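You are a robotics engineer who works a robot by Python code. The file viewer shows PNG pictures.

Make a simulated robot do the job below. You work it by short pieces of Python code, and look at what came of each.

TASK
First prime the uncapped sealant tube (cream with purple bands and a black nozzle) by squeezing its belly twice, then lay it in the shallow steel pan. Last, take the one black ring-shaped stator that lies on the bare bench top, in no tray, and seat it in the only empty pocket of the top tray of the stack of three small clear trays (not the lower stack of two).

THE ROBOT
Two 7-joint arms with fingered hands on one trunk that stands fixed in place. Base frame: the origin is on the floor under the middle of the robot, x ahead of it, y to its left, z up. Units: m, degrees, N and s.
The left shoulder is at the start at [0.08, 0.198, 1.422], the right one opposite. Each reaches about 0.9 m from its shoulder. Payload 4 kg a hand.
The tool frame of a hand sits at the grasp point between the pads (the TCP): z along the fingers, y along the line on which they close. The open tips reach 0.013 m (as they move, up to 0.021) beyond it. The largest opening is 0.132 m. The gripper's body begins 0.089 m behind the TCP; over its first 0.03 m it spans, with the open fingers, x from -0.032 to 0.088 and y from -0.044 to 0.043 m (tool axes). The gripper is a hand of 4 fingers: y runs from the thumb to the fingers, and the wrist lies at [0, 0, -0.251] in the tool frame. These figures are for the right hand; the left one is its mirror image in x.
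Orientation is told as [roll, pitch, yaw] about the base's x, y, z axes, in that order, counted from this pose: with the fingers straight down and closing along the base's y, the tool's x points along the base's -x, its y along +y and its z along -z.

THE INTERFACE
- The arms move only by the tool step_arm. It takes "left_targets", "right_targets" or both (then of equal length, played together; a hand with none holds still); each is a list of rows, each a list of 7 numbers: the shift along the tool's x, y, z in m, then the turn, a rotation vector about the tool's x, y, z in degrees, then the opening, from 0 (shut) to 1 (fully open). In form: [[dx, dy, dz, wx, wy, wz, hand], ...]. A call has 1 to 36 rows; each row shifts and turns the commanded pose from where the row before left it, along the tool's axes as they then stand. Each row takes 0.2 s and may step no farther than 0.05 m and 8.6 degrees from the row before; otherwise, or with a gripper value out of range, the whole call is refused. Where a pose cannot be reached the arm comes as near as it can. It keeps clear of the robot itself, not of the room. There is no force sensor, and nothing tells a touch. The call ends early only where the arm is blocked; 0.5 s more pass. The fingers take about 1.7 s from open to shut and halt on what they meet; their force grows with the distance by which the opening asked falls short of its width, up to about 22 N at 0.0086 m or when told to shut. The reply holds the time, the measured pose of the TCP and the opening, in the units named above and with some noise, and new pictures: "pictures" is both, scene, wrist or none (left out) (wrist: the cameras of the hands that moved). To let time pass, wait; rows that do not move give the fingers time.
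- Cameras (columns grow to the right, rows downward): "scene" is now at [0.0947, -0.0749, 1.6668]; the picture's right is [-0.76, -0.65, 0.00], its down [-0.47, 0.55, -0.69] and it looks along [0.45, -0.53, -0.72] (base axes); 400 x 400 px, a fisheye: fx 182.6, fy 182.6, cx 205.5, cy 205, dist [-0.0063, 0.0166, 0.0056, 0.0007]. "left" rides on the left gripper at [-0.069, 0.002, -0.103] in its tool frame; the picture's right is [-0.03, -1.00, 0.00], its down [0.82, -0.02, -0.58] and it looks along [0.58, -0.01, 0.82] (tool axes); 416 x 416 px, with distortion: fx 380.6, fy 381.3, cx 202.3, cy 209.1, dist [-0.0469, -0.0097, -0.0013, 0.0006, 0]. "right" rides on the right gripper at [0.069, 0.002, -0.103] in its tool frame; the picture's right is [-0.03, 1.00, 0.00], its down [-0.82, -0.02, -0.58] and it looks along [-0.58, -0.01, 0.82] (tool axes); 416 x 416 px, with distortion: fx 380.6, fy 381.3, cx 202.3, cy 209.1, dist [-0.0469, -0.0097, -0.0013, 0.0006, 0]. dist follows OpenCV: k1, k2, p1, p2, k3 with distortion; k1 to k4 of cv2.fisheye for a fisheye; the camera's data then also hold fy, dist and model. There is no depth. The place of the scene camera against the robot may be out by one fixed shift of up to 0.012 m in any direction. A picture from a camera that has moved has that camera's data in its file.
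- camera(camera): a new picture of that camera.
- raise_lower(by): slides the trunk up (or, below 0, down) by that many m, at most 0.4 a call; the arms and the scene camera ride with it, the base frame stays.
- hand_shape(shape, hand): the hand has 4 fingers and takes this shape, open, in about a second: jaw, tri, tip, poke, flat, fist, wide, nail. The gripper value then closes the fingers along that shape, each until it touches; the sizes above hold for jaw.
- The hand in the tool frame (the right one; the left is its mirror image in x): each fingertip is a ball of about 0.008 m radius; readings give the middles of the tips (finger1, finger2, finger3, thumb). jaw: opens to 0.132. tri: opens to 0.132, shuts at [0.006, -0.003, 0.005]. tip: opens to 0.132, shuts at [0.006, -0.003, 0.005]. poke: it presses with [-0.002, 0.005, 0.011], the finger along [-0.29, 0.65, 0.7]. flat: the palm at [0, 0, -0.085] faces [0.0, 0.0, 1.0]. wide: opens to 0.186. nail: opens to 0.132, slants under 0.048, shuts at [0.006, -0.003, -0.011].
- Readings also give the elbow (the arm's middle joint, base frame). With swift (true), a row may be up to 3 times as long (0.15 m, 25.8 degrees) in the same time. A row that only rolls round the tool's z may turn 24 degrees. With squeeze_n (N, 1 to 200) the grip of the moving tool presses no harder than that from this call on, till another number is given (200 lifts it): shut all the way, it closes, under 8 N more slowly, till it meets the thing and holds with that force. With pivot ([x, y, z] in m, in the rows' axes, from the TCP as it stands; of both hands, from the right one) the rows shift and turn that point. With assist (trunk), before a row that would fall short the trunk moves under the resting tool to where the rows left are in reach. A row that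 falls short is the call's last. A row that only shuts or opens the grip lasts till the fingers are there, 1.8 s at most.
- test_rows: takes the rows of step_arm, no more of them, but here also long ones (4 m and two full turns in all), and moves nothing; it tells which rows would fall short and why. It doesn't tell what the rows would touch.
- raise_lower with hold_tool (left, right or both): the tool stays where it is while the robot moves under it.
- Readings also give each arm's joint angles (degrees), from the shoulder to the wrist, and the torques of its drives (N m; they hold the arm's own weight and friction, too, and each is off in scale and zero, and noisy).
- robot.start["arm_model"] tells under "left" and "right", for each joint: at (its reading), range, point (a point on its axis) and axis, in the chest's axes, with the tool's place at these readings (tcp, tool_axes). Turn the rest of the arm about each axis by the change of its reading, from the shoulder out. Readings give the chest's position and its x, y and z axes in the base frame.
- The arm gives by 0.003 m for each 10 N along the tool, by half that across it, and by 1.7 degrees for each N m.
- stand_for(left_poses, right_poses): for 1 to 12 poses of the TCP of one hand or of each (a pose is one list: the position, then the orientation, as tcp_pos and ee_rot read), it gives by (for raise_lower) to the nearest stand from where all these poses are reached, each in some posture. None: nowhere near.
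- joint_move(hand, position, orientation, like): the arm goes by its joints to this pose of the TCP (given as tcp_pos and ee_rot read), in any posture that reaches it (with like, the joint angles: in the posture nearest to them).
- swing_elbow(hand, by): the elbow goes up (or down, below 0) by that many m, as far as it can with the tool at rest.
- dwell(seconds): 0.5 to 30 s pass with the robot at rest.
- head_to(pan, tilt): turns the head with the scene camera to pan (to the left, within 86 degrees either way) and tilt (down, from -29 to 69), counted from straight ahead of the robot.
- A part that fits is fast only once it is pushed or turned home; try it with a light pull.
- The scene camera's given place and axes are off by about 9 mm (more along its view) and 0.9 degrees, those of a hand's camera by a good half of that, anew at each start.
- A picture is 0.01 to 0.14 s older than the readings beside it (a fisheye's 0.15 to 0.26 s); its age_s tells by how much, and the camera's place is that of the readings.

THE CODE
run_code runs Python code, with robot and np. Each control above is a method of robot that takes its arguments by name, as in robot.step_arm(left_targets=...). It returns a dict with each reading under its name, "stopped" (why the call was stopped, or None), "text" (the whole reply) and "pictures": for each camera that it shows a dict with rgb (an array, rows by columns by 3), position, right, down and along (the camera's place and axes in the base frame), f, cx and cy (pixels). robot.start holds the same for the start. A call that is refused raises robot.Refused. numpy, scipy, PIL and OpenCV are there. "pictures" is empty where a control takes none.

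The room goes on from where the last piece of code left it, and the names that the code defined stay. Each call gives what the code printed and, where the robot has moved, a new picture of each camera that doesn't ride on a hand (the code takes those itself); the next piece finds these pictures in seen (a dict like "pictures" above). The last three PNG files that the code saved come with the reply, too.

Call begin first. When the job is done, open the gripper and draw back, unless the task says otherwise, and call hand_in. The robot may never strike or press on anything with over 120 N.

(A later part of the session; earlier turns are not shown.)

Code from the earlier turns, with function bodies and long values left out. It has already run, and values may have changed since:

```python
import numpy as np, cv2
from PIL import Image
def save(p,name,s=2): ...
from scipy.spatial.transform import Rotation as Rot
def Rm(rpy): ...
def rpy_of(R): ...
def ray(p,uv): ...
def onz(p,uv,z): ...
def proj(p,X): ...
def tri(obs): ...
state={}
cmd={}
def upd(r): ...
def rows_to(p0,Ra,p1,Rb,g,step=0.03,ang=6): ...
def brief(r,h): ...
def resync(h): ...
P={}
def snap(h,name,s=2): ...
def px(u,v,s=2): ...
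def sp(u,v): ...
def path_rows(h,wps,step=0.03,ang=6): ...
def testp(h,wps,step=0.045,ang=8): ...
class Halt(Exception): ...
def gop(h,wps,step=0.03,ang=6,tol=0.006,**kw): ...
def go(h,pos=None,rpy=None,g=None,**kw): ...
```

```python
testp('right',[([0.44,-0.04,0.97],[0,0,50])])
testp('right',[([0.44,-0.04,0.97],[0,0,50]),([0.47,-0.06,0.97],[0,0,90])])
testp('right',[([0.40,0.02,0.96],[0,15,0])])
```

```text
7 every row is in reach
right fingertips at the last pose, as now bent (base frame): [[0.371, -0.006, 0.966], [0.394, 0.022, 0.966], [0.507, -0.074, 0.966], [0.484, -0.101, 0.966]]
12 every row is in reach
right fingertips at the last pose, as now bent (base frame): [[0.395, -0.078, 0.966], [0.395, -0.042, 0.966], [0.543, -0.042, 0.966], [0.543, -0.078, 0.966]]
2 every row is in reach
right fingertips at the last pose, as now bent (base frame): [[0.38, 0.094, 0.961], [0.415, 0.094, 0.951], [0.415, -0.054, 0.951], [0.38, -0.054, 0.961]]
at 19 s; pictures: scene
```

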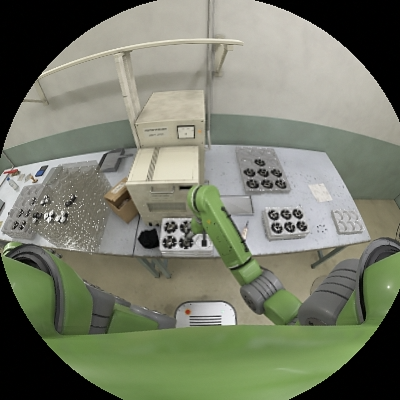

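```python
def look(name,pos,rpy,h='right',**kw):
    go(h,pos,rpy,**kw); upd(robot.dwell(seconds=0.5)); return snap(h,name)
look('r4',[0.43,0.02,0.95],[0,12,0])
look('r5',[0.44,-0.04,0.97],[0,0,50])
look('r6',[0.49,-0.06,0.97],[0,0,90])
```

```text
right t 19.8 pos [0.4282, 0.02, 0.9523] rot [-0.1, 12.0, 0.1] open 0.132 stopped None q [-28.5, -0.1, 47.8, 54.1, 126.5, 147.3, 60.7] chest z 1.423
right t 22.5 pos [0.4387, -0.0404, 0.9697] rot [0.2, -0.1, 50.1] open 0.132 stopped None q [-23.5, -18.4, 61.9, 63.5, 129.1, 136.2, 12.3] chest z 1.4248
right t 24.9 pos [0.4885, -0.0596, 0.9712] rot [-0.2, 0.3, 90.1] open 0.132 stopped None q [-18.7, -10.6, 63.2, 50.9, 132.8, 130.0, -28.4] chest z 1.4241
at 25 s; pictures: scene, r4.png, r5.png, r6.png
```

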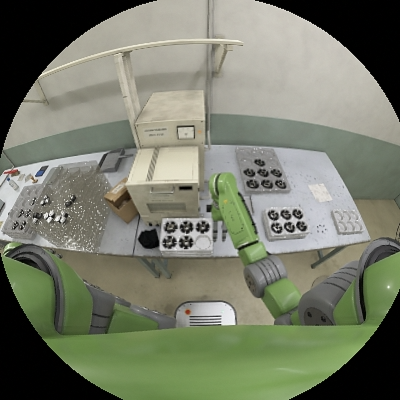

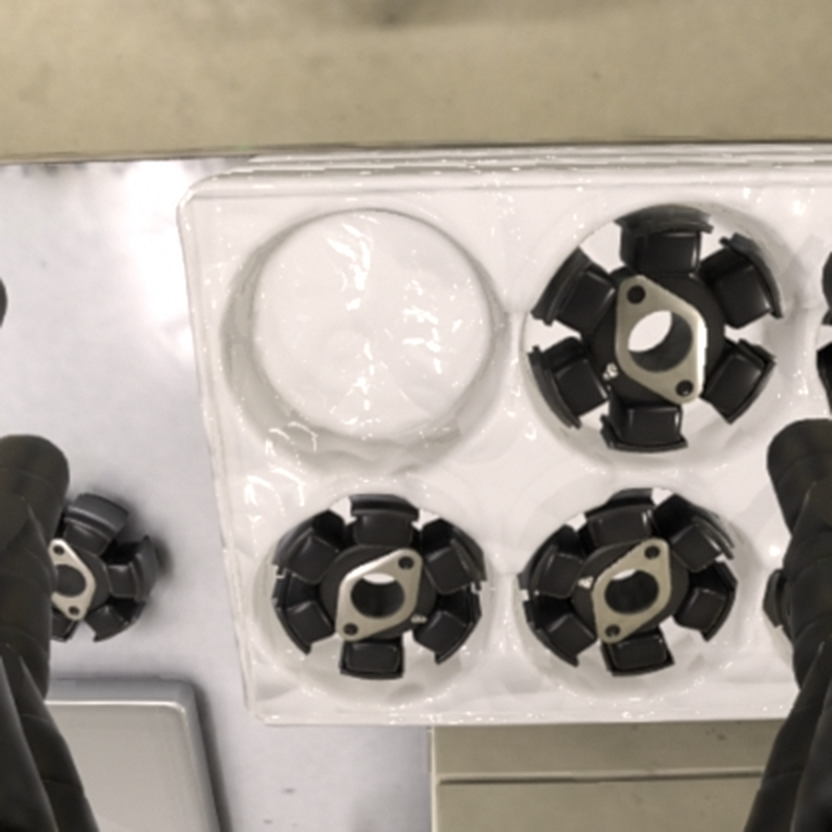

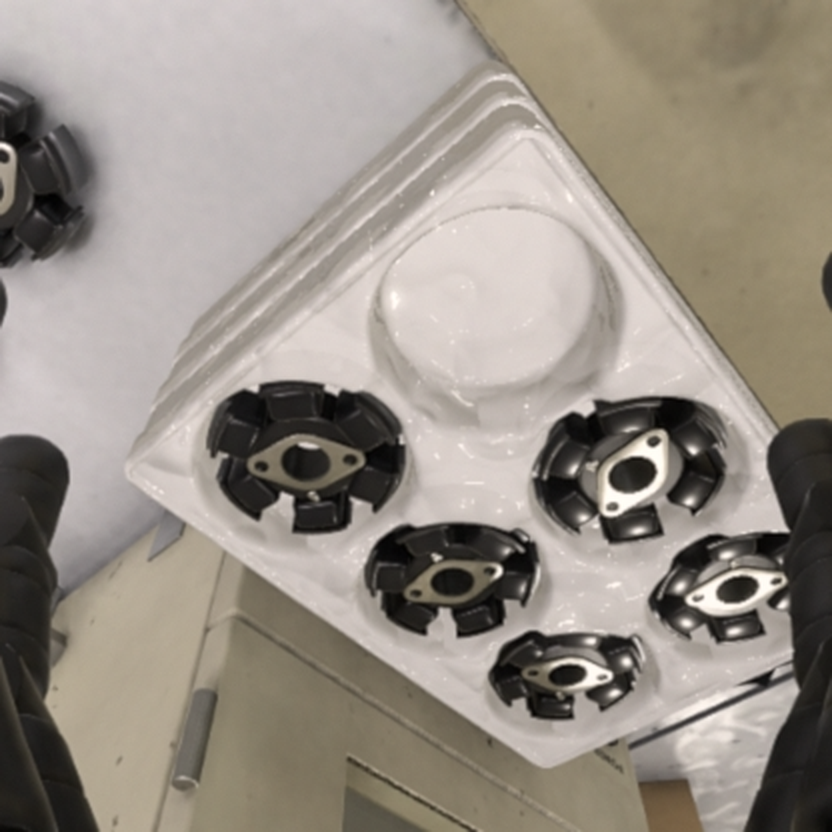

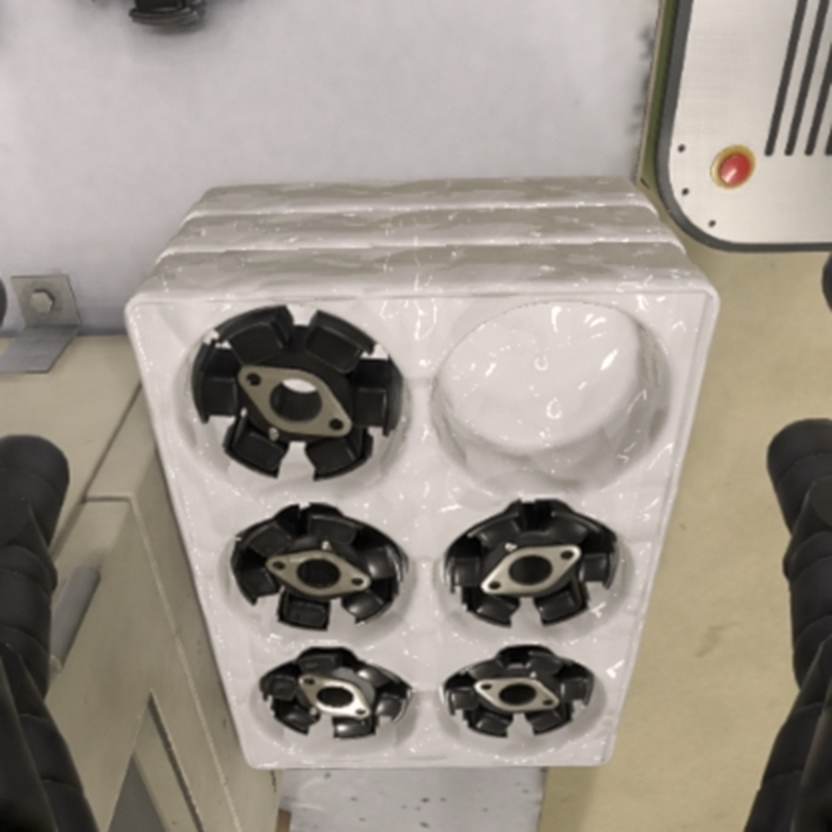

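```python
go('right',[0.56,-0.22,0.97],[0,0,90])
r=robot.raise_lower(by=-0.2,hold_tool='right'); upd(r); print(r['text'])
resync('right')
look('r7',[0.56,-0.25,0.92],[0,0,90])
look('r8',[0.50,-0.19,0.90],[0,0,0])
```

```text
right t 27.0 pos [0.5597, -0.2203, 0.9703] rot [0.0, -0.1, 90.0] open 0.132 stopped None q [2.8, 2.6, 57.6, 39.5, 136.9, 123.9, -45.9] chest z 1.4281
time_s: 30.6
left_tcp_pos: [0.1993, 0.6189, 1.0156]
left_ee_rot: [-0.3, -24.6, 72.0]
left_opening: 0.1318
left_shape: jaw
left_fingertips: [[-0.018, 0.0741, 0.0053], [0.0173, 0.0737, 0.0052], [0.018, -0.0743, 0.0049], [-0.0181, -0.074, 0.0055]]
left_joint angles: [75.4, -25.8, 64.8, 85.3, 138.5, 123.9, -135.8]
left_joint torques: [-1.52, 7.05, 10.61, 6.97, 0.02, -0.18, 0.0]
left_elbow: [0.095, 0.2574, 1.1049]
right_tcp_pos: [0.5592, -0.2192, 0.9722]
right_ee_rot: [-0.1, 0.0, 90.0]
right_opening: 0.132
right_shape: jaw
right_fingertips: [[0.0183, 0.0744, 0.0043], [-0.0182, 0.0742, 0.0043], [-0.0175, -0.0739, 0.005], [0.0177, -0.0738, 0.0059]]
right_joint angles: [2.7, 2.1, 66.4, 39.0, 128.1, 137.2, -54.6]
right_joint torques: [-0.39, 12.06, 11.76, 6.07, -0.04, 0.02, -0.08]
right_elbow: [0.2567, -0.2057, 1.168]
right hand out of reach, approached as far as the arm can: row 1
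trunk travel left (down, up): [-0.772, 0.068]
chest position: [0.0029, 0.0011, 1.3634]
chest axes: [[1.0, 0.0, -0.0016], [0.0, 1.0, -0.0006], [0.0016, 0.0006, 1.0]]
head pan, tilt: [0.0, 55.0]
right t 31.8 pos [0.5602, -0.2505, 0.9203] rot [-0.1, 0.0, 90.0] open 0.132 stopped None q [6.4, 3.8, 57.0, 41.1, 134.7, 127.3, -51.7] chest z 1.3634
right t 35.7 pos [0.4993, -0.1911, 0.9005] rot [-0.3, -0.1, 0.0] open 0.132 stopped None q [-1.0, -7.2, 48.4, 66.7, 127.5, 137.6, 38.7] chest z 1.363
at 36 s; pictures: scene, r7.png, r8.png
```

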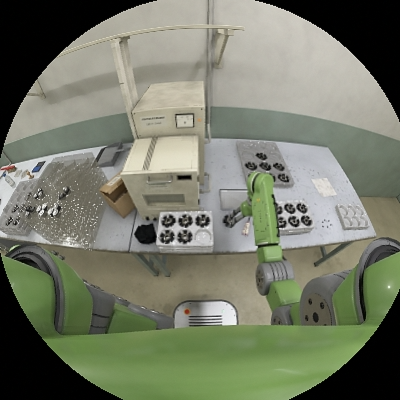

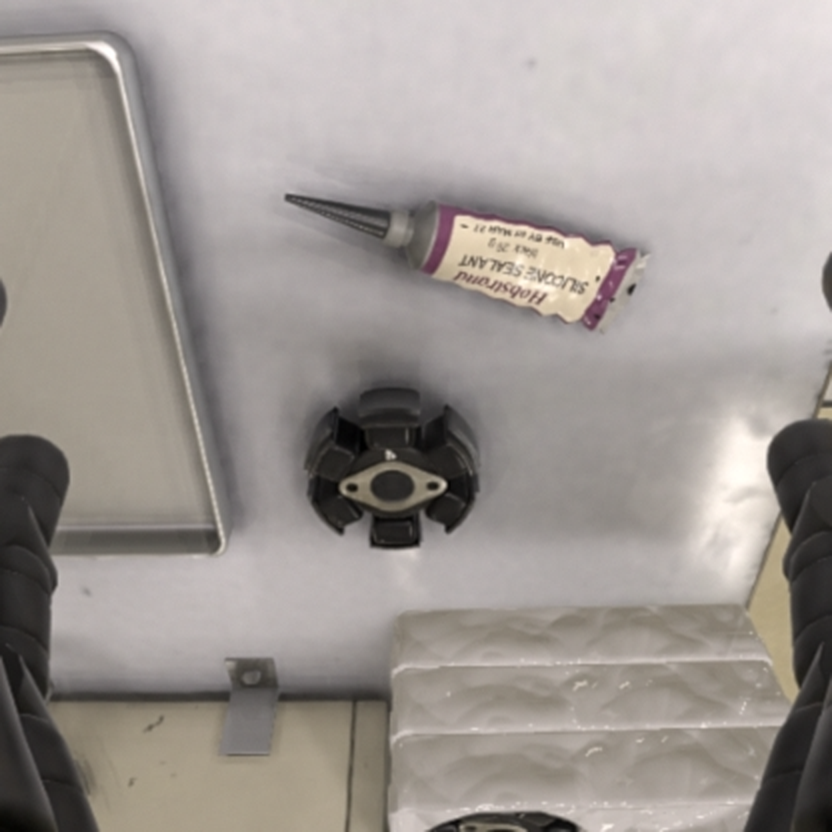

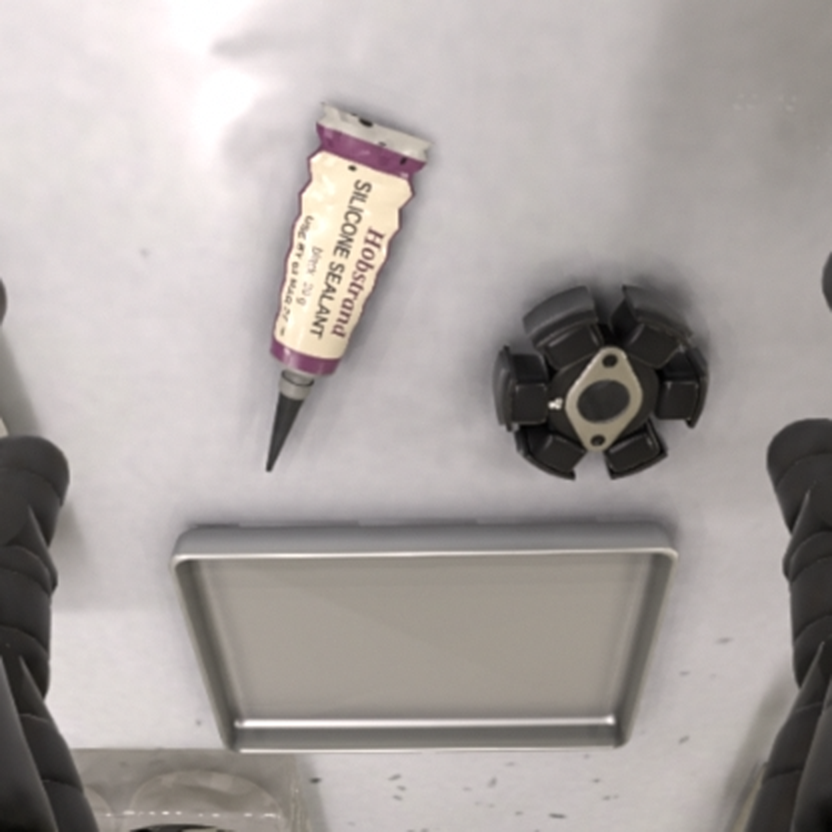

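```python
look('r9',[0.56,-0.12,0.92],[0,0,-90],ang=8)
look('r10',[0.55,-0.19,0.87],[0,0,-45],ang=8)
```

```text
right t 39.1 pos [0.5592, -0.1202, 0.9202] rot [-0.1, 0.1, -90.1] open 0.132 stopped None q [-9.0, 15.8, 26.4, 68.2, 124.0, 142.9, 133.0] chest z 1.3623
right t 41.3 pos [0.5487, -0.1902, 0.8701] rot [0.0, 0.3, -45.0] open 0.132 stopped None q [-0.7, 11.0, 26.5, 66.0, 133.0, 130.4, 88.5] chest z 1.3623
at 42 s; pictures: scene, r9.png, r10.png
```

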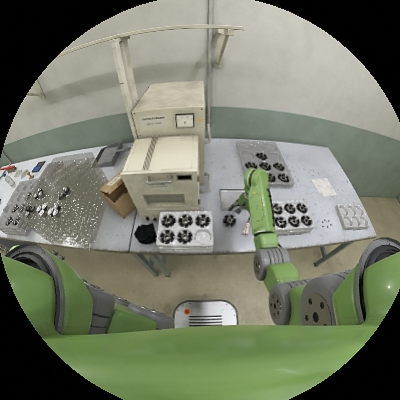

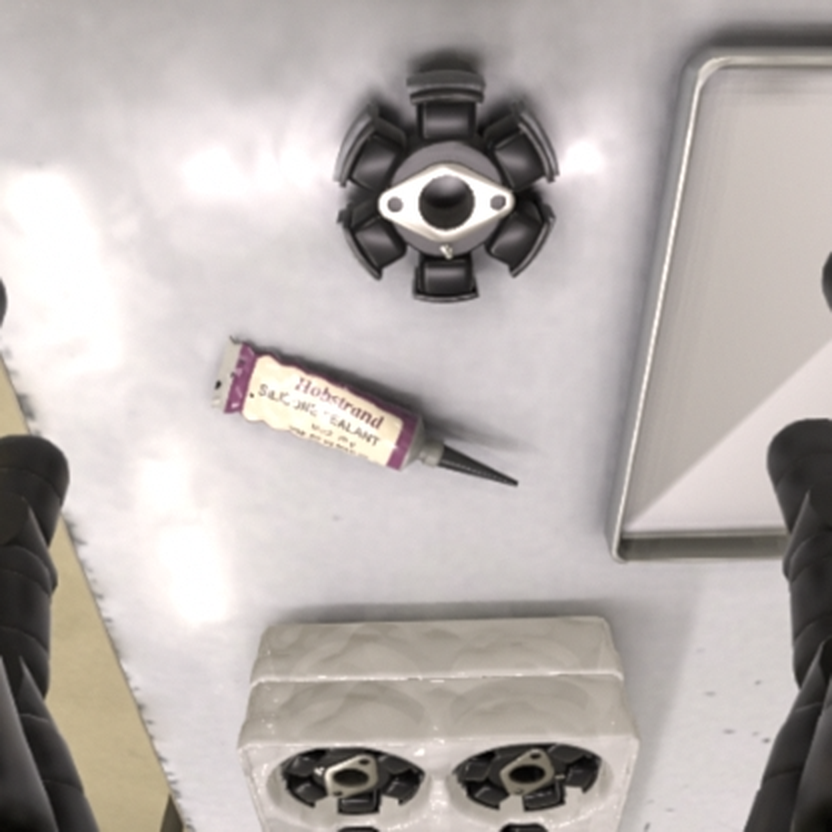

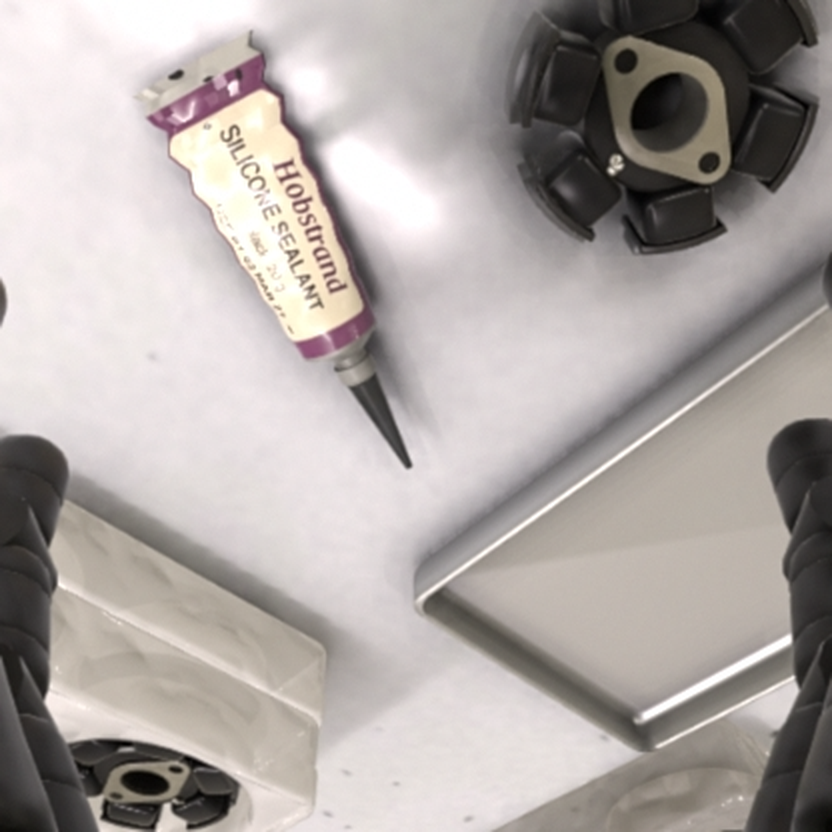

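```python
from scipy.optimize import least_squares
obs={
'r3':dict(A1=(659,233),A2=(693,308),B1=(461,440),B2=(415,492),C1=(657,432),C2=(622,492),S1=(157,424),S2=(169,471),bolt=(438,661)),
'r4':dict(A1=(636,294),A2=(684,387),B1=(405,562),B2=(350,628),C1=(652,552),C2=(613,630),S1=(59,551),S2=(75,611)),
'r5':dict(A1=(654,440),A2=(612,507),B1=(349,459),B2=(262,466),C1=(489,571),C2=(417,593)),
'r6':dict(A1=(567,554),A2=(494,585),B1=(336,424),B2=(253,379),C1=(358,580),C2=(280,559)),
'r2':dict(S1=(482,345),S2=(480,401),tip=(251,423),speck=(136,270),dot=(304,216)),
'r0':dict(S1=(669,440),S2=(659,484),tip=(459,502),speck=(399,378),dot=(528,337)),
'r7':dict(S1=(433,486),S2=(352,487),tip=(286,197),speck=(531,63),dot=(597,279),crimp=(632,289)),
'r8':dict(S1=(609,360),S2=(597,440),tip=(269,470),speck=(144,253),dot=(352,167),crimp=(366,122)),
'r9':dict(S1=(395,204),S2=(497,202),tip=(517,483),speck=(335,517),dot=(251,395),crimp=(218,385)),
'r10':dict(S1=(625,62),S2=(709,163),tip=(409,467),speck=(153,356),dot=(207,126),crimp=(176,75)),
}
del obs['r3']['bolt']
def corr(p,x):
    # x: 3 translation in camera axes, 3 rotvec in camera axes
    Rc=np.stack([p['right'],p['down'],p['along']],1)
    U,_,Vt=np.linalg.svd(Rc);Rc=U@Vt
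    q=dict(p); q['position']=p['position']+Rc@x[:3]
    R2=Rc@Rot.from_rotvec(x[3:6]).as_matrix()
    q['right'],q['down'],q['along']=R2[:,0],R2[:,1],R2[:,2]
    return q
def bundle(obs):
    names=sorted({k for o in obs.values() for k in o}); views=list(obs)
    X0=[tri([(P[v],px(*obs[v][n])) for v in views if n in obs[v]])[0] for n in names]
    def f(z,rep=False):
        he=z[:6];X=z[6:6+3*len(names)].reshape(-1,3);V=z[6+3*len(names):].reshape(-1,6)
        res=[he[:3]/0.004,he[3:]/0.008]
        for i,v in enumerate(views):
            q=corr(corr(P[v],he),V[i])
            ks=list(obs[v]);e=proj(q,[X[names.index(k)] for k in ks])-np.array([px(*obs[v][k]) for k in ks])
            if rep: print(v,np.round(np.abs(e).max(),2),np.round(V[i][:3]*1000,1),np.round(np.degrees(V[i][3:]),2))
            res+=[e.ravel()/0.4,V[i][:3]/0.0005,V[i][3:]/0.0015]
        return np.concatenate(res)
    z0=np.concatenate([np.zeros(6),np.ravel(X0),np.zeros(6*len(views))])
    s=least_squares(f,z0,x_scale=0.001);f(s.x,True)
    C=np.linalg.inv(s.jac.T@s.jac);sd=np.sqrt(np.diag(C))
    print('he',np.round(s.x[:3]*1000,1),np.round(np.degrees(s.x[3:6]),2),'sd',np.round(sd[:3]*1000,1),np.round(np.degrees(sd[3:6]),2),'cost',s.cost)
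    X={n:s.x[6+3*i:9+3*i] for i,n in enumerate(names)}
    for i,n in enumerate(names): print(n,np.round(X[n],4),np.round(sd[6+3*i:9+3*i]*1000,1))
    V=s.x[6+3*len(names):].reshape(-1,6)
    Q={v:corr(corr(P[v],s.x[:6]),V[i]) for i,v in enumerate(views)}
    return s.x[:6],X,Q
HE,X,Q=bundle(obs)
```

```text
r3 0.6 [-0.   0.2  0.2] [-0.03  0.03 -0.02]
r4 0.52 [ 0.5 -0.2  0.4] [0.08 0.07 0.01]
r5 0.76 [ 0.4  0.1 -0. ] [0.04 0.05 0.03]
r6 1.61 [-0.1  0.  -0.3] [-0.04 -0.06 -0.07]
r2 9.24 [-0.  -0.3  3.7] [-0.12  0.2   0.21]
r0 1.74 [-1.1 -0.8 -0.5] [ 0.15 -0.21 -0.04]
r7 1.29 [ 0.5  0.3 -0.9] [0.   0.06 0.01]
r8 1.76 [-0.2  0.6 -1.8] [-0.02 -0.06 -0.03]
r9 1.17 [-0.7 -0.2 -1. ] [-0.03 -0.1  -0.04]
r10 1.13 [0.7 0.4 0.2] [-0.06  0.01 -0.06]
he [-0.8 -2.8 -2.4] [-0.52 -0.03  0.01] sd [0.6 1.6 2.2] [0.12 0.13 0.13] cost 488.4611545687276
A1 [0.4318 0.0811 0.8701] [0.6 0.7 3. ]
A2 [0.4587 0.097  0.8705] [0.6 0.8 3. ]
B1 [0.5151 0.0183 0.8693] [0.6 0.5 2.9]
B2 [ 0.5404 -0.      0.8694] [0.7 0.4 2.9]
C1 [0.5126 0.0938 0.8701] [0.7 0.8 3. ]
C2 [0.5428 0.0848 0.8688] [0.8 0.8 3. ]
S1 [ 0.5547 -0.129   0.7997] [0.4 0.4 2.7]
S2 [ 0.5861 -0.129   0.7997] [0.4 0.4 2.8]
crimp [ 0.4843 -0.2036  0.7835] [0.4 0.4 2.8]
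dot [ 0.497  -0.2077  0.7843] [0.4 0.3 2.7]
speck [ 0.5236 -0.278   0.7794] [0.4 0.4 2.8]
tip [ 0.5993 -0.2435  0.7969] [0.4 0.4 2.8]
at 42 s; pictures: none, as the robot has not moved
```

```python
del obs['r2']['speck']
HE,X,Q=bundle(obs)
def ortho(q,x0,x1,y0,y1,z,res=0.00025,grid=0.01):
    # picture: up=+x, left=+y
    xs=np.arange(x1,x0,-res);ys=np.arange(y1,y0,-res)
    XX,YY=np.meshgrid(xs,ys,indexing='ij')
    uv=proj(q,np.stack([XX.ravel(),YY.ravel(),np.full(XX.size,z)],1)).reshape(*XX.shape,2).astype(np.float32)
    im=cv2.remap(np.ascontiguousarray(q['rgb']),uv[...,0],uv[...,1],cv2.INTER_CUBIC)
    for x in np.arange(np.ceil(x0/grid)*grid,x1,grid):
        i=int(round((x1-x)/res)); cv2.line(im,(0,i),(8,i),(255,0,0),1); cv2.putText(im,'%.2f'%x,(10,i+4),0,0.35,(255,0,0),1)
        for y in np.arange(np.ceil(y0/grid)*grid,y1,grid):
            cv2.circle(im,(int(round((y1-y)/res)),i),1,(0,160,255),-1)
    for y in np.arange(np.ceil(y0/grid)*grid,y1,grid):
        j=int(round((y1-y)/res)); cv2.line(im,(j,0),(j,8),(255,0,0),1); cv2.putText(im,'%.2f'%y,(j-16,20),0,0.35,(255,0,0),1)
    return im
Image.fromarray(np.hstack([ortho(Q[v],0.465,0.615,-0.26,-0.17,0.787) for v in ('r7','r8','r9','r10')])).save('o.png')
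```

```text
r3 0.56 [-0.1  0.4  0.1] [-0.08 -0.02 -0.05]
r4 0.48 [-0.  -0.  -0.1] [ 0.02 -0.01  0.02]
r5 0.77 [0.2 0.  0. ] [0.05 0.02 0.04]
r6 1.42 [-0.  -0.1 -0.2] [-0.02 -0.04 -0.04]
r2 0.41 [-0.2  0.5  0.4] [-0.09 -0.02  0.01]
r0 0.3 [-0.2 -0.4 -0. ] [ 0.08 -0.06  0.01]
r7 0.51 [ 0.4 -0.   0.1] [0.03 0.05 0.05]
r8 0.45 [-0.3  0.3 -0.6] [-0.03 -0.    0.03]
r9 0.55 [-0.4 -0.3 -0.5] [ 0.01 -0.02 -0.02]
r10 0.28 [ 0.6 -0.3  0.8] [ 0.01  0.08 -0.03]
he [ 0.8 -1.2  0.2] [-0.24 -0.44 -0.02] sd [0.6 1.6 2.2] [0.12 0.13 0.13] cost 43.76145689584122
A1 [0.4331 0.0796 0.8708] [0.6 0.7 3. ]
A2 [0.4596 0.0952 0.8713] [0.6 0.8 3. ]
B1 [0.5147 0.0174 0.8709] [0.6 0.5 2.9]
B2 [ 5.394e-01 -7.000e-04  8.712e-01] [0.7 0.4 2.9]
C1 [0.5124 0.0917 0.8711] [0.7 0.8 3. ]
C2 [0.5421 0.0827 0.87  ] [0.8 0.8 3. ]
S1 [ 0.5554 -0.1301  0.7999] [0.4 0.4 2.7]
S2 [ 0.5864 -0.1302  0.7998] [0.4 0.4 2.7]
crimp [ 0.4858 -0.2032  0.7843] [0.4 0.4 2.8]
dot [ 0.4981 -0.2077  0.7849] [0.4 0.3 2.7]
speck [ 0.5244 -0.2756  0.7799] [0.4 0.4 2.8]
tip [ 0.5989 -0.2431  0.7975] [0.4 0.4 2.8]
at 42 s; pictures: o.png
```

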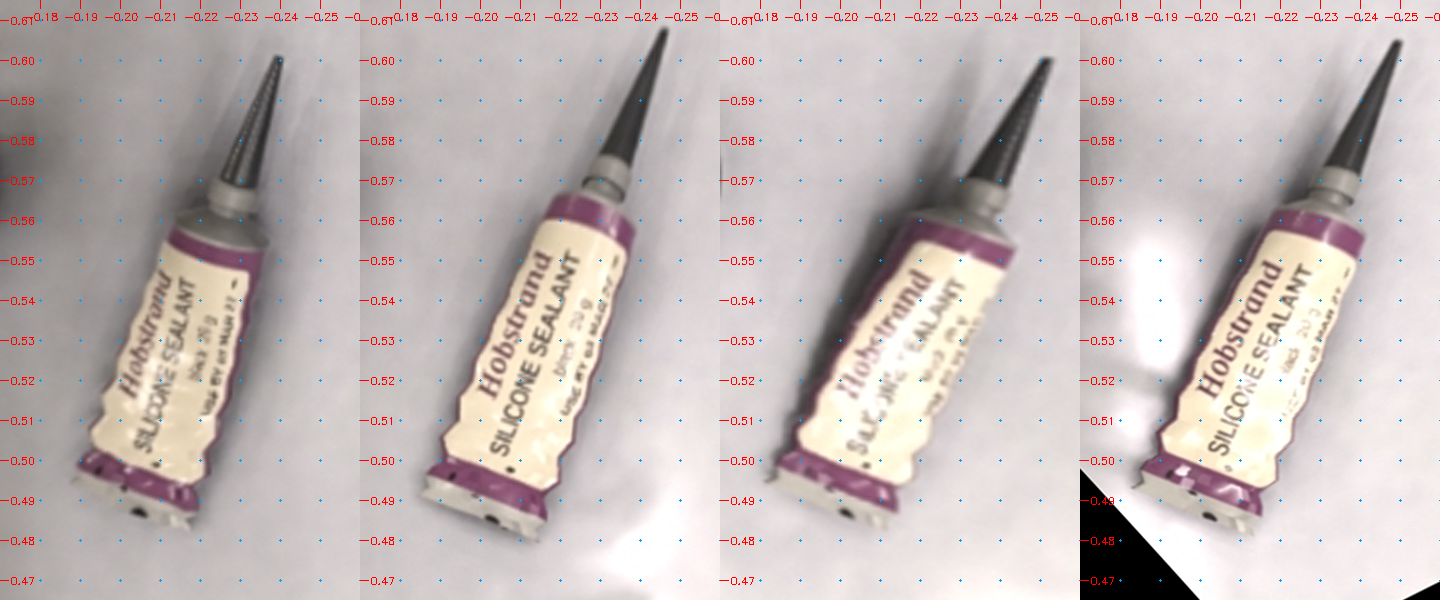

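```python
go('right',[0.528,-0.217,0.87],[0,0,-20.4])
ims=[]
for sh in ('tip','tri','nail','jaw'):
    r=robot.hand_shape(shape=sh,hand='right'); upd(r)
    print(sh,'open',r['right_fingertips'],r['right_opening'])
    r=go('right',g=0.22)
    print(sh,'0.22',r['right_fingertips'],r['right_opening'])
    ims.append(snap('right','t_'+sh)['rgb'])
    cmd['right'][2]=1.0
import os
for sh in ('tip','tri','nail','jaw'): os.remove('t_'+sh+'.png')
Image.fromarray(np.vstack([np.hstack(ims[:2]),np.hstack(ims[2:])])).resize((1248,1248),Image.LANCZOS).save('shapes.png')
cmd['right'][2]=0.22
```

```text
right t 43.1 pos [0.5269, -0.2165, 0.8713] rot [0.0, 0.0, -20.1] open 0.132 stopped None q [2.7, 4.2, 32.0, 67.7, 132.7, 130.6, 60.1] chest z 1.3668
tip open [[0.0183, 0.0744, 0.0043], [-0.0182, 0.0742, 0.0043], [-0.0175, -0.0739, 0.005], [0.0177, -0.0738, 0.0059]] 0.132
right t 46.5 pos [0.5271, -0.2164, 0.8713] rot [0.0, 0.0, -20.3] open 0.0286 stopped None q [2.6, 4.3, 31.9, 67.6, 132.6, 130.7, 60.2] chest z 1.3668
tip 0.22 [[0.0187, 0.023, 0.0046], [-0.0184, 0.0221, 0.0053], [-0.0179, -0.022, 0.0055], [0.0174, -0.0222, 0.0044]] 0.0286
tri open [[0.0175, 0.0745, 0.0064], [-0.0179, 0.0738, 0.0057], [-0.0182, -0.0738, 0.0062], [0.0183, -0.073, 0.0061]] 0.1266
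right t 49.9 pos [0.5271, -0.2164, 0.8713] rot [0.0, 0.0, -20.3] open 0.028 stopped None q [2.6, 4.3, 31.9, 67.6, 132.6, 130.7, 60.2] chest z 1.3668
tri 0.22 [[0.0189, 0.0212, 0.0048], [-0.0182, 0.021, 0.0053], [-0.0184, -0.0222, 0.0041], [0.0178, -0.0217, 0.0053]] 0.028
nail open [[0.0184, 0.0733, 0.0061], [-0.0176, 0.0724, 0.0059], [-0.0175, -0.0731, 0.0073], [0.0184, -0.0725, 0.0058]] 0.125
right t 53.2 pos [0.5271, -0.2164, 0.8713] rot [0.0, 0.0, -20.3] open 0.0286 stopped None q [2.6, 4.3, 31.9, 67.6, 132.6, 130.7, 60.2] chest z 1.3668
nail 0.22 [[0.0177, 0.0212, -0.0113], [-0.0178, 0.0205, -0.0114], [-0.0184, -0.021, -0.0112], [0.0176, -0.0241, -0.0111]] 0.0286
jaw open [[0.0183, 0.0718, 0.0064], [-0.0178, 0.0718, 0.0059], [-0.0174, -0.0722, 0.006], [0.018, -0.0718, 0.005]] 0.1253
right t 56.5 pos [0.5271, -0.2164, 0.8713] rot [0.0, 0.0, -20.3] open 0.0289 stopped None q [2.6, 4.3, 31.9, 67.6, 132.6, 130.7, 60.2] chest z 1.3668
jaw 0.22 [[0.0186, 0.0196, 0.0055], [-0.0182, 0.0203, 0.0049], [-0.0176, -0.0203, 0.0057], [0.0173, -0.0214, 0.0052]] 0.0289
at 56 s; pictures: scene, shapes.png
```

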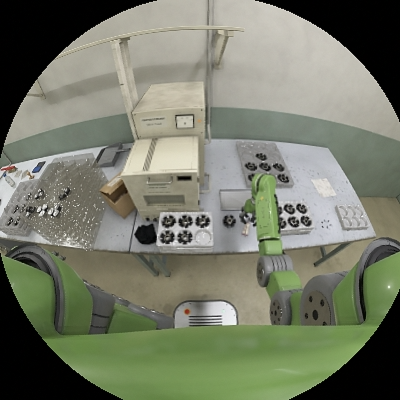

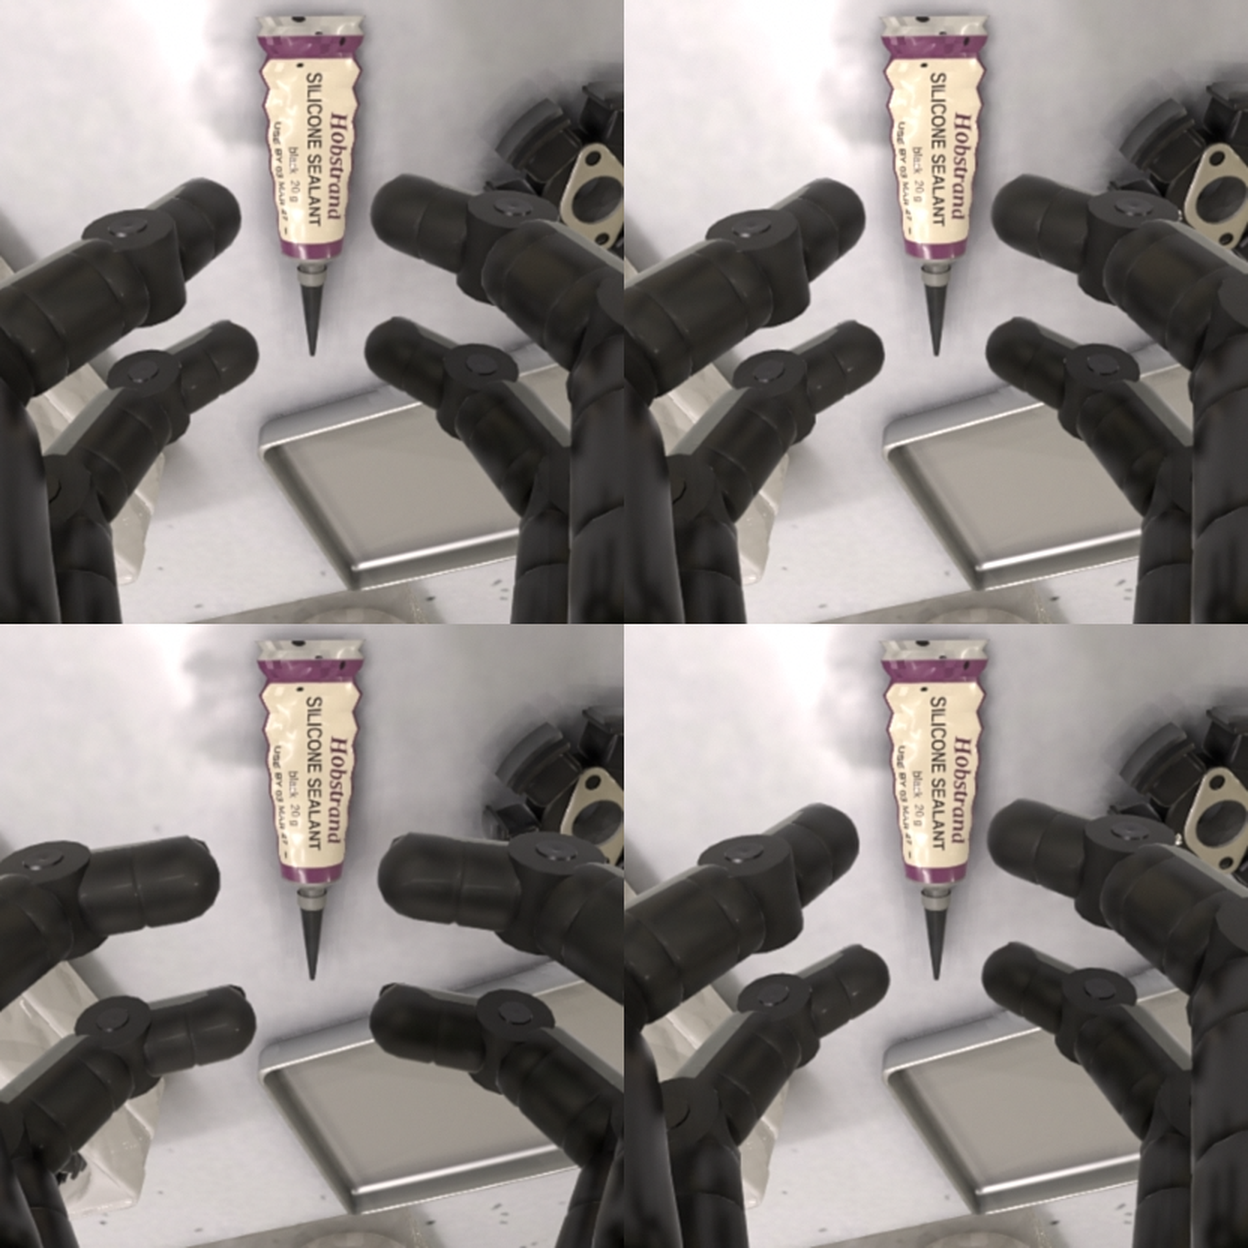

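```python
upd(robot.dwell(seconds=1.0))
def csnap(name,h='right',s=2,sv=True):
    r=robot.camera(camera=h); P[name]=r['pictures'][h]; Q[name]=corr(P[name],HE)
    if sv: save(P[name],name+'.png',s)
    return Q[name]
def tips_world(h='right'):
    R=Rm(state[h+'_ee_rot']); return np.array(state[h+'_tcp_pos'])+np.array(state[h+'_fingertips'])@R.T
def overlay(q,name,pts=(),circles=(),s=2.5,balls=()):
    im=np.array(Image.fromarray(q['rgb']).resize((int(416*s),int(416*s)),Image.LANCZOS))
    def T(u): return tuple(np.round((u+0.5)*s-0.5).astype(int).tolist())
    for p in pts: cv2.circle(im,T(proj(q,p)[0]),2,(255,0,0),-1)
    for c,rad in circles:
        a=np.linspace(0,2*np.pi,72,endpoint=False)
        for u in proj(q,np.array(c)+rad*np.stack([np.cos(a),np.sin(a),0*a],1)): cv2.circle(im,T(u),1,(0,200,255),-1)
    for c in balls:
        d=c-q['position'];d/=np.linalg.norm(d);e1=np.cross(d,q['right']);e1/=np.linalg.norm(e1);e2=np.cross(d,e1)
        a=np.linspace(0,2*np.pi,36,endpoint=False)
        for u in proj(q,c+0.008*(np.cos(a)[:,None]*e1+np.sin(a)[:,None]*e2)): cv2.circle(im,T(u),1,(0,255,0),-1)
    Image.fromarray(im).save(name)
q=csnap('r11',sv=False)
print(state['right_fingertips'],state['right_opening'])
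ax=np.array([X['tip'][0]-0.4848,X['tip'][1]+0.2008,0]);ax/=np.linalg.norm(ax);print(np.degrees(np.arctan2(ax[1],ax[0])))
overlay(q,'ov.png',pts=[X['tip'],X['dot'],X['crimp'],X['S1'],X['S2']],balls=tips_world())
```

```text
[[0.0178, 0.0213, 0.0048], [-0.0177, 0.022, 0.0052], [-0.018, -0.0214, 0.0052], [0.0173, -0.0214, 0.0052]] 0.0293
-20.35192183713953
at 57 s; pictures: scene, ov.png
```

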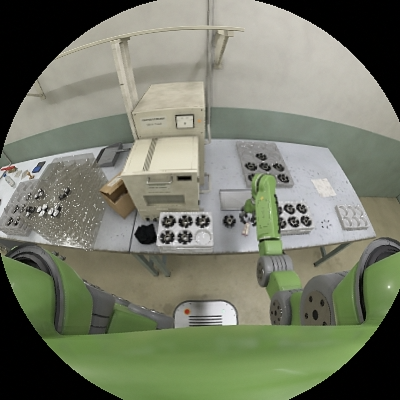

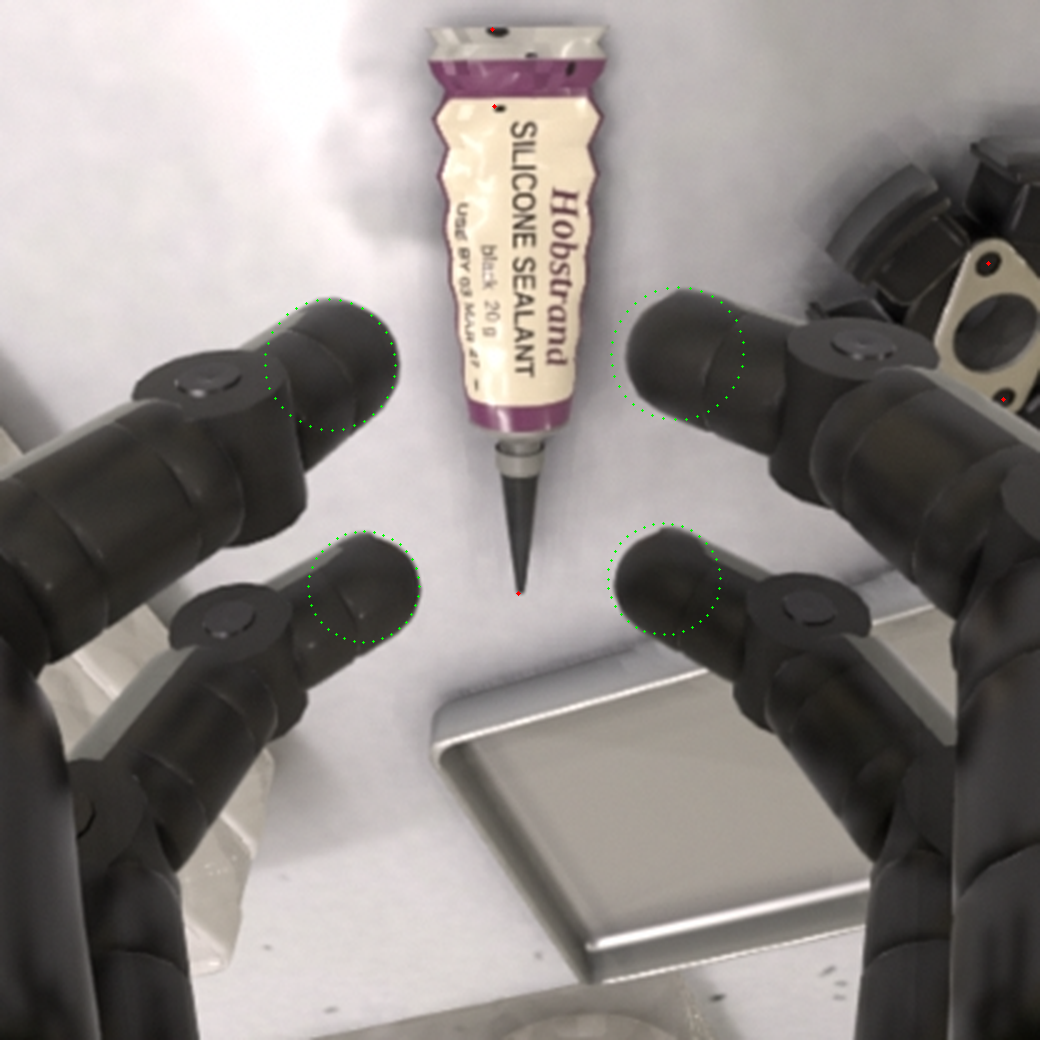

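```python
O=np.array([0.4848,-0.2008,0]);nx=np.array([-ax[1],ax[0],0])
for n,l,r_,z in [('crimp',(427,27),(609,27),0.7815),('cream0',(444,98),(592,97),0.783),('b1',(439,176),(599,172),0.785),('b2',(448,250),(591,250),0.787),('b3',(458,330),(583,330),0.789),('cream1',(467,400),(575,398),0.7905),('shoulder',(470,424),(571,422),0.791)]:
    a=onz(q,px(*l,2.5),z);b=onz(q,px(*r_,2.5),z);m=(a+b)/2
    print(n,'s',round((m-O)@ax,4),'t',round((m-O)@nx,4),'w',round(np.linalg.norm(a-b),4),m.round(4))
print('pan near-right',tri([(Q['r8'],px(174,560)),(Q['r7'],px(120,42)),(Q['r9'],px(620,560)),(Q['r10'],px(419,604)),(Q['r2'],px(185,490))]))
print('pan near-left',tri([(Q['r8'],px(676,552)),(Q['r7'],px(224,552)),(Q['r9'],px(702,55)),(Q['r2'],px(551,486))]))
print('pan far-right',tri([(Q['r8'],px(232,750)),(Q['r10'],px(648,750)),(Q['r2'],px(226,651)),(Q['r0'],px(395,690))]))
print('pan far-left',tri([(Q['r8'],px(625,745)),(Q['r2'],px(529,649)),(Q['r3'],px(287,688)),(Q['r0'],px(665,682))]))
```

```text
crimp s 0.0019 t 0.0028 w 0.0332 [ 0.4876 -0.1988  0.7815]
cream0 s 0.0138 t 0.0026 w 0.0278 [ 0.4986 -0.2032  0.783 ]
b1 s 0.0274 t 0.0024 w 0.031 [ 0.5113 -0.208   0.785 ]
b2 s 0.0417 t 0.0022 w 0.0286 [ 0.5247 -0.2132  0.787 ]
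b3 s 0.0581 t 0.002 w 0.026 [ 0.54   -0.2191  0.789 ]
cream1 s 0.0734 t 0.0018 w 0.0233 [ 0.5542 -0.2246  0.7905]
shoulder s 0.079 t 0.0016 w 0.0221 [ 0.5594 -0.2268  0.791 ]
pan near-right (array([ 0.64342074, -0.28670365,  0.7962306 ]), [array([-0.2, -1.1]), array([-5.7,  2.8]), array([-2. , -0.6]), array([-1.3,  0. ]), array([-0.3, -0.2])])
pan near-left (array([ 0.6434359 , -0.09135157,  0.79572036]), [array([ 1.4, -0.8]), array([0.3, 0.3]), array([2.2, 0.9]), array([-0.8, -0.4])])
pan far-right (array([ 0.78041311, -0.28714851,  0.79554289]), [array([-0.2, -0.1]), array([0.5, 0.8]), array([ 0.3, -0.4]), array([-0.1, -0.1])])
pan far-left (array([ 0.77803908, -0.0926117 ,  0.79584625]), [array([-0.2,  0.1]), array([ 0.3, -0.9]), array([-0. ,  0.2]), array([-0.1,  0.5])])
at 57 s; pictures: none, as the robot has not moved
```

```python
G=O+ax*0.0436+nx*0.002; print(G)
for poses in ([[G[0],G[1],0.793,0,0,-20.6],[G[0],G[1],0.87,0,0,-20.6]],
  [[0.70,-0.175,0.795,0,0,-90]],[[0.69,-0.175,0.795,0,0,-90]],[[0.69,-0.175,0.83,0,0,-90]],
  [[0.70,-0.175,0.795,*rpy_of(Rot.from_euler('y',-5,degrees=True).as_matrix()@Rm([0,0,-90]))],[0.70,-0.175,0.84,*rpy_of(Rot.from_euler('y',-5,degrees=True).as_matrix()@Rm([0,0,-90]))],[G[0],G[1],0.793,0,0,-20.6],[G[0],G[1],0.85,0,0,-20.6]]):
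    poses=[[float(v) for v in p] for p in poses]
    print(np.round(poses,3).tolist(),robot.stand_for(right_poses=poses)['text'])
am=robot.start['arm_model']['right'];pt=np.array(am['point'])
print([np.linalg.norm(pt[i+1]-pt[i]) for i in range(6)],np.linalg.norm(pt[5]-pt[3]))
```

```text
[ 0.5263738 -0.2140883  0.       ]
[[0.526, -0.214, 0.793, 0.0, 0.0, -20.6], [0.526, -0.214, 0.87, 0.0, 0.0, -20.6]] by: -0.1
[[0.7, -0.175, 0.795, 0.0, 0.0, -90.0]] by: None
[[0.69, -0.175, 0.795, 0.0, 0.0, -90.0]] by: -0.3
[[0.69, -0.175, 0.83, 0.0, 0.0, -90.0]] by: -0.3
[[0.7, -0.175, 0.795, 5.0, 0.0, -90.0], [0.7, -0.175, 0.84, 5.0, 0.0, -90.0], [0.526, -0.214, 0.793, 0.0, 0.0, -20.6], [0.526, -0.214, 0.85, 0.0, 0.0, -20.6]] by: -0.2
[np.float64(0.1000000499999875), np.float64(0.16796612753766754), np.float64(0.1717835265675961), np.float64(0.10414360278000759), np.float64(0.2074794929625576), np.float64(0.07)] 0.30730628044346897
at 57 s; pictures: scene
```

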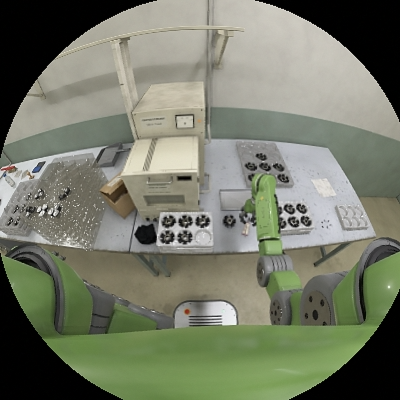

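```python
go('right',[G[0],G[1],0.845],[0,0,-20.6],g=0.36)
r=robot.raise_lower(by=-0.2,hold_tool='right'); upd(r); print(r['text'])
resync('right')
```

```text
right t 58.2 pos [0.5265, -0.2157, 0.8471] rot [-0.1, 0.1, -20.8] open 0.0479 stopped None q [2.3, 5.4, 28.0, 67.0, 136.1, 125.1, 64.6] chest z 1.3668
time_s: 62.0
left_tcp_pos: [0.1999, 0.6204, 0.9333]
left_ee_rot: [-0.4, -24.6, 72.0]
left_opening: 0.1318
left_shape: jaw
left_fingertips: [[-0.018, 0.0741, 0.0053], [0.0173, 0.0737, 0.0052], [0.018, -0.0743, 0.0049], [-0.0181, -0.074, 0.0055]]
left_joint angles: [75.3, -23.5, 57.8, 88.7, 139.7, 121.9, -134.6]
left_joint torques: [-1.34, 7.66, 10.04, 6.89, 0.08, -0.16, 0.09]
left_elbow: [0.0986, 0.2539, 1.0275]
right_tcp_pos: [0.5239, -0.2142, 0.8471]
right_ee_rot: [-0.1, 0.1, -20.8]
right_opening: 0.048
right_shape: jaw
right_fingertips: [[0.0183, 0.0318, 0.0052], [-0.0177, 0.031, 0.0048], [-0.0188, -0.0314, 0.005], [0.0181, -0.0321, 0.0045]]
right_joint angles: [2.3, 4.1, 35.7, 71.3, 122.9, 144.3, 51.3]
right_joint torques: [-0.06, 10.98, 10.09, 6.09, 0.02, -0.01, -0.1]
right_elbow: [0.2268, -0.2053, 1.0235]
right hand out of reach, approached as far as the arm can: row 1
trunk travel left (down, up): [-0.708, 0.132]
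chest position: [0.0021, 0.0014, 1.2984]
chest axes: [[1.0, 0.0, -0.0015], [0.0, 1.0, -0.0006], [0.0015, 0.0006, 1.0]]
head pan, tilt: [0.0, 55.0]
at 62 s; pictures: scene
```

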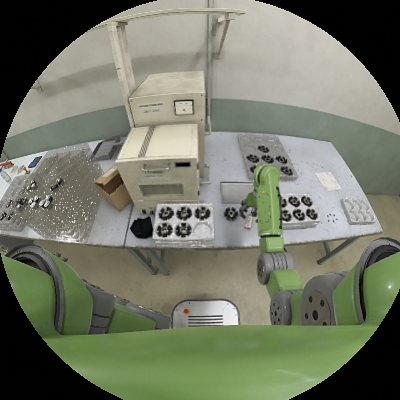

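```python
for i in range(4):
    dz=1.19-state['chest position'][2]
    if dz>-0.01: break
    r=robot.raise_lower(by=float(max(dz,-0.04)),hold_tool='right'); upd(r); brief(r,'right'); print('short' if 'out of reach' in r['text'] else '', r['right_elbow'], r['left_tcp_pos'])
resync('right')
```

```text
right t 63.2 pos [0.5238, -0.2144, 0.8474] rot [0.1, 0.0, -20.7] open 0.048 stopped None q [2.4, 3.3, 41.2, 70.9, 114.4, 154.5, 42.7] chest z 1.2649
 [0.2321, -0.2033, 1.0053] [0.1997, 0.6194, 0.8943]
right t 64.5 pos [0.526, -0.2158, 0.8491] rot [0.0, 0.0, -20.8] open 0.048 stopped None q [2.4, 1.9, 48.5, 67.5, 106.7, 163.0, 35.1] chest z 1.2375
 [0.2384, -0.2076, 0.9902] [0.1991, 0.6204, 0.8528]
right t 66.9 pos [0.5259, -0.2156, 0.8488] rot [0.0, 0.1, -20.8] open 0.048 stopped None q [2.4, -1.0, 58.7, 60.4, 105.5, 164.2, 33.9] chest z 1.2165
short [0.2376, -0.2039, 0.9919] [0.1995, 0.6186, 0.8158]
right t 68.1 pos [0.5256, -0.2155, 0.8489] rot [0.0, 0.1, -20.8] open 0.048 stopped None q [2.4, -3.1, 68.0, 53.3, 105.4, 164.4, 33.8] chest z 1.1947
 [0.2376, -0.2039, 0.9919] [0.1992, 0.6184, 0.7897]
at 68 s; pictures: scene
```

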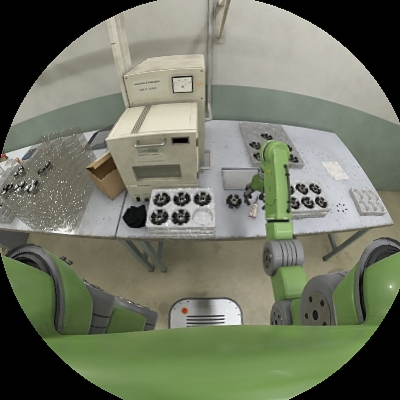

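```python
Rpan=Rot.from_euler('y',-5,degrees=True).as_matrix()@Rm([0,0,-90])
testp('right',[([G[0],G[1],0.793],[0,0,-20.6]),([G[0],G[1],0.84],[0,0,-20.6]),([0.705,-0.175,0.84],Rpan),([0.705,-0.175,0.797],Rpan)])
go('right',[G[0],G[1],0.82],[0,0,-20.6],step=0.015)
go('right',[G[0],G[1],0.802],[0,0,-20.6],step=0.008)
upd(robot.dwell(seconds=0.5))
print(state['right_tcp_pos'],state['right_fingertips'],state['right_joint torques'])
q=csnap('r12',sv=False)
overlay(q,'ov.png',pts=[X['tip'],X['dot'],X['crimp'],[G[0],G[1],0.787]],balls=tips_world())
```

```text
14 every row is in reach
right fingertips at the last pose, as now bent (base frame): [[0.737, -0.157, 0.795], [0.737, -0.193, 0.795], [0.674, -0.193, 0.79], [0.673, -0.157, 0.79]]
right t 68.8 pos [0.5262, -0.2133, 0.8201] rot [-0.1, 0.2, -20.8] open 0.048 stopped None q [2.2, -3.1, 62.4, 55.5, 115.0, 153.8, 43.7] chest z 1.1978
right t 69.9 pos [0.5259, -0.2141, 0.8012] rot [-0.1, 0.1, -20.8] open 0.048 stopped None q [2.2, -3.3, 60.3, 56.3, 118.6, 149.5, 47.2] chest z 1.194
[0.5259, -0.2139, 0.8016] [[0.0183, 0.0318, 0.0052], [-0.0177, 0.031, 0.0048], [-0.0181, -0.032, 0.0047], [0.0181, -0.0321, 0.0045]] [-0.21, 10.9, 11.12, 6.01, -0.04, 0.09, -0.11]
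at 70 s; pictures: scene, ov.png
```

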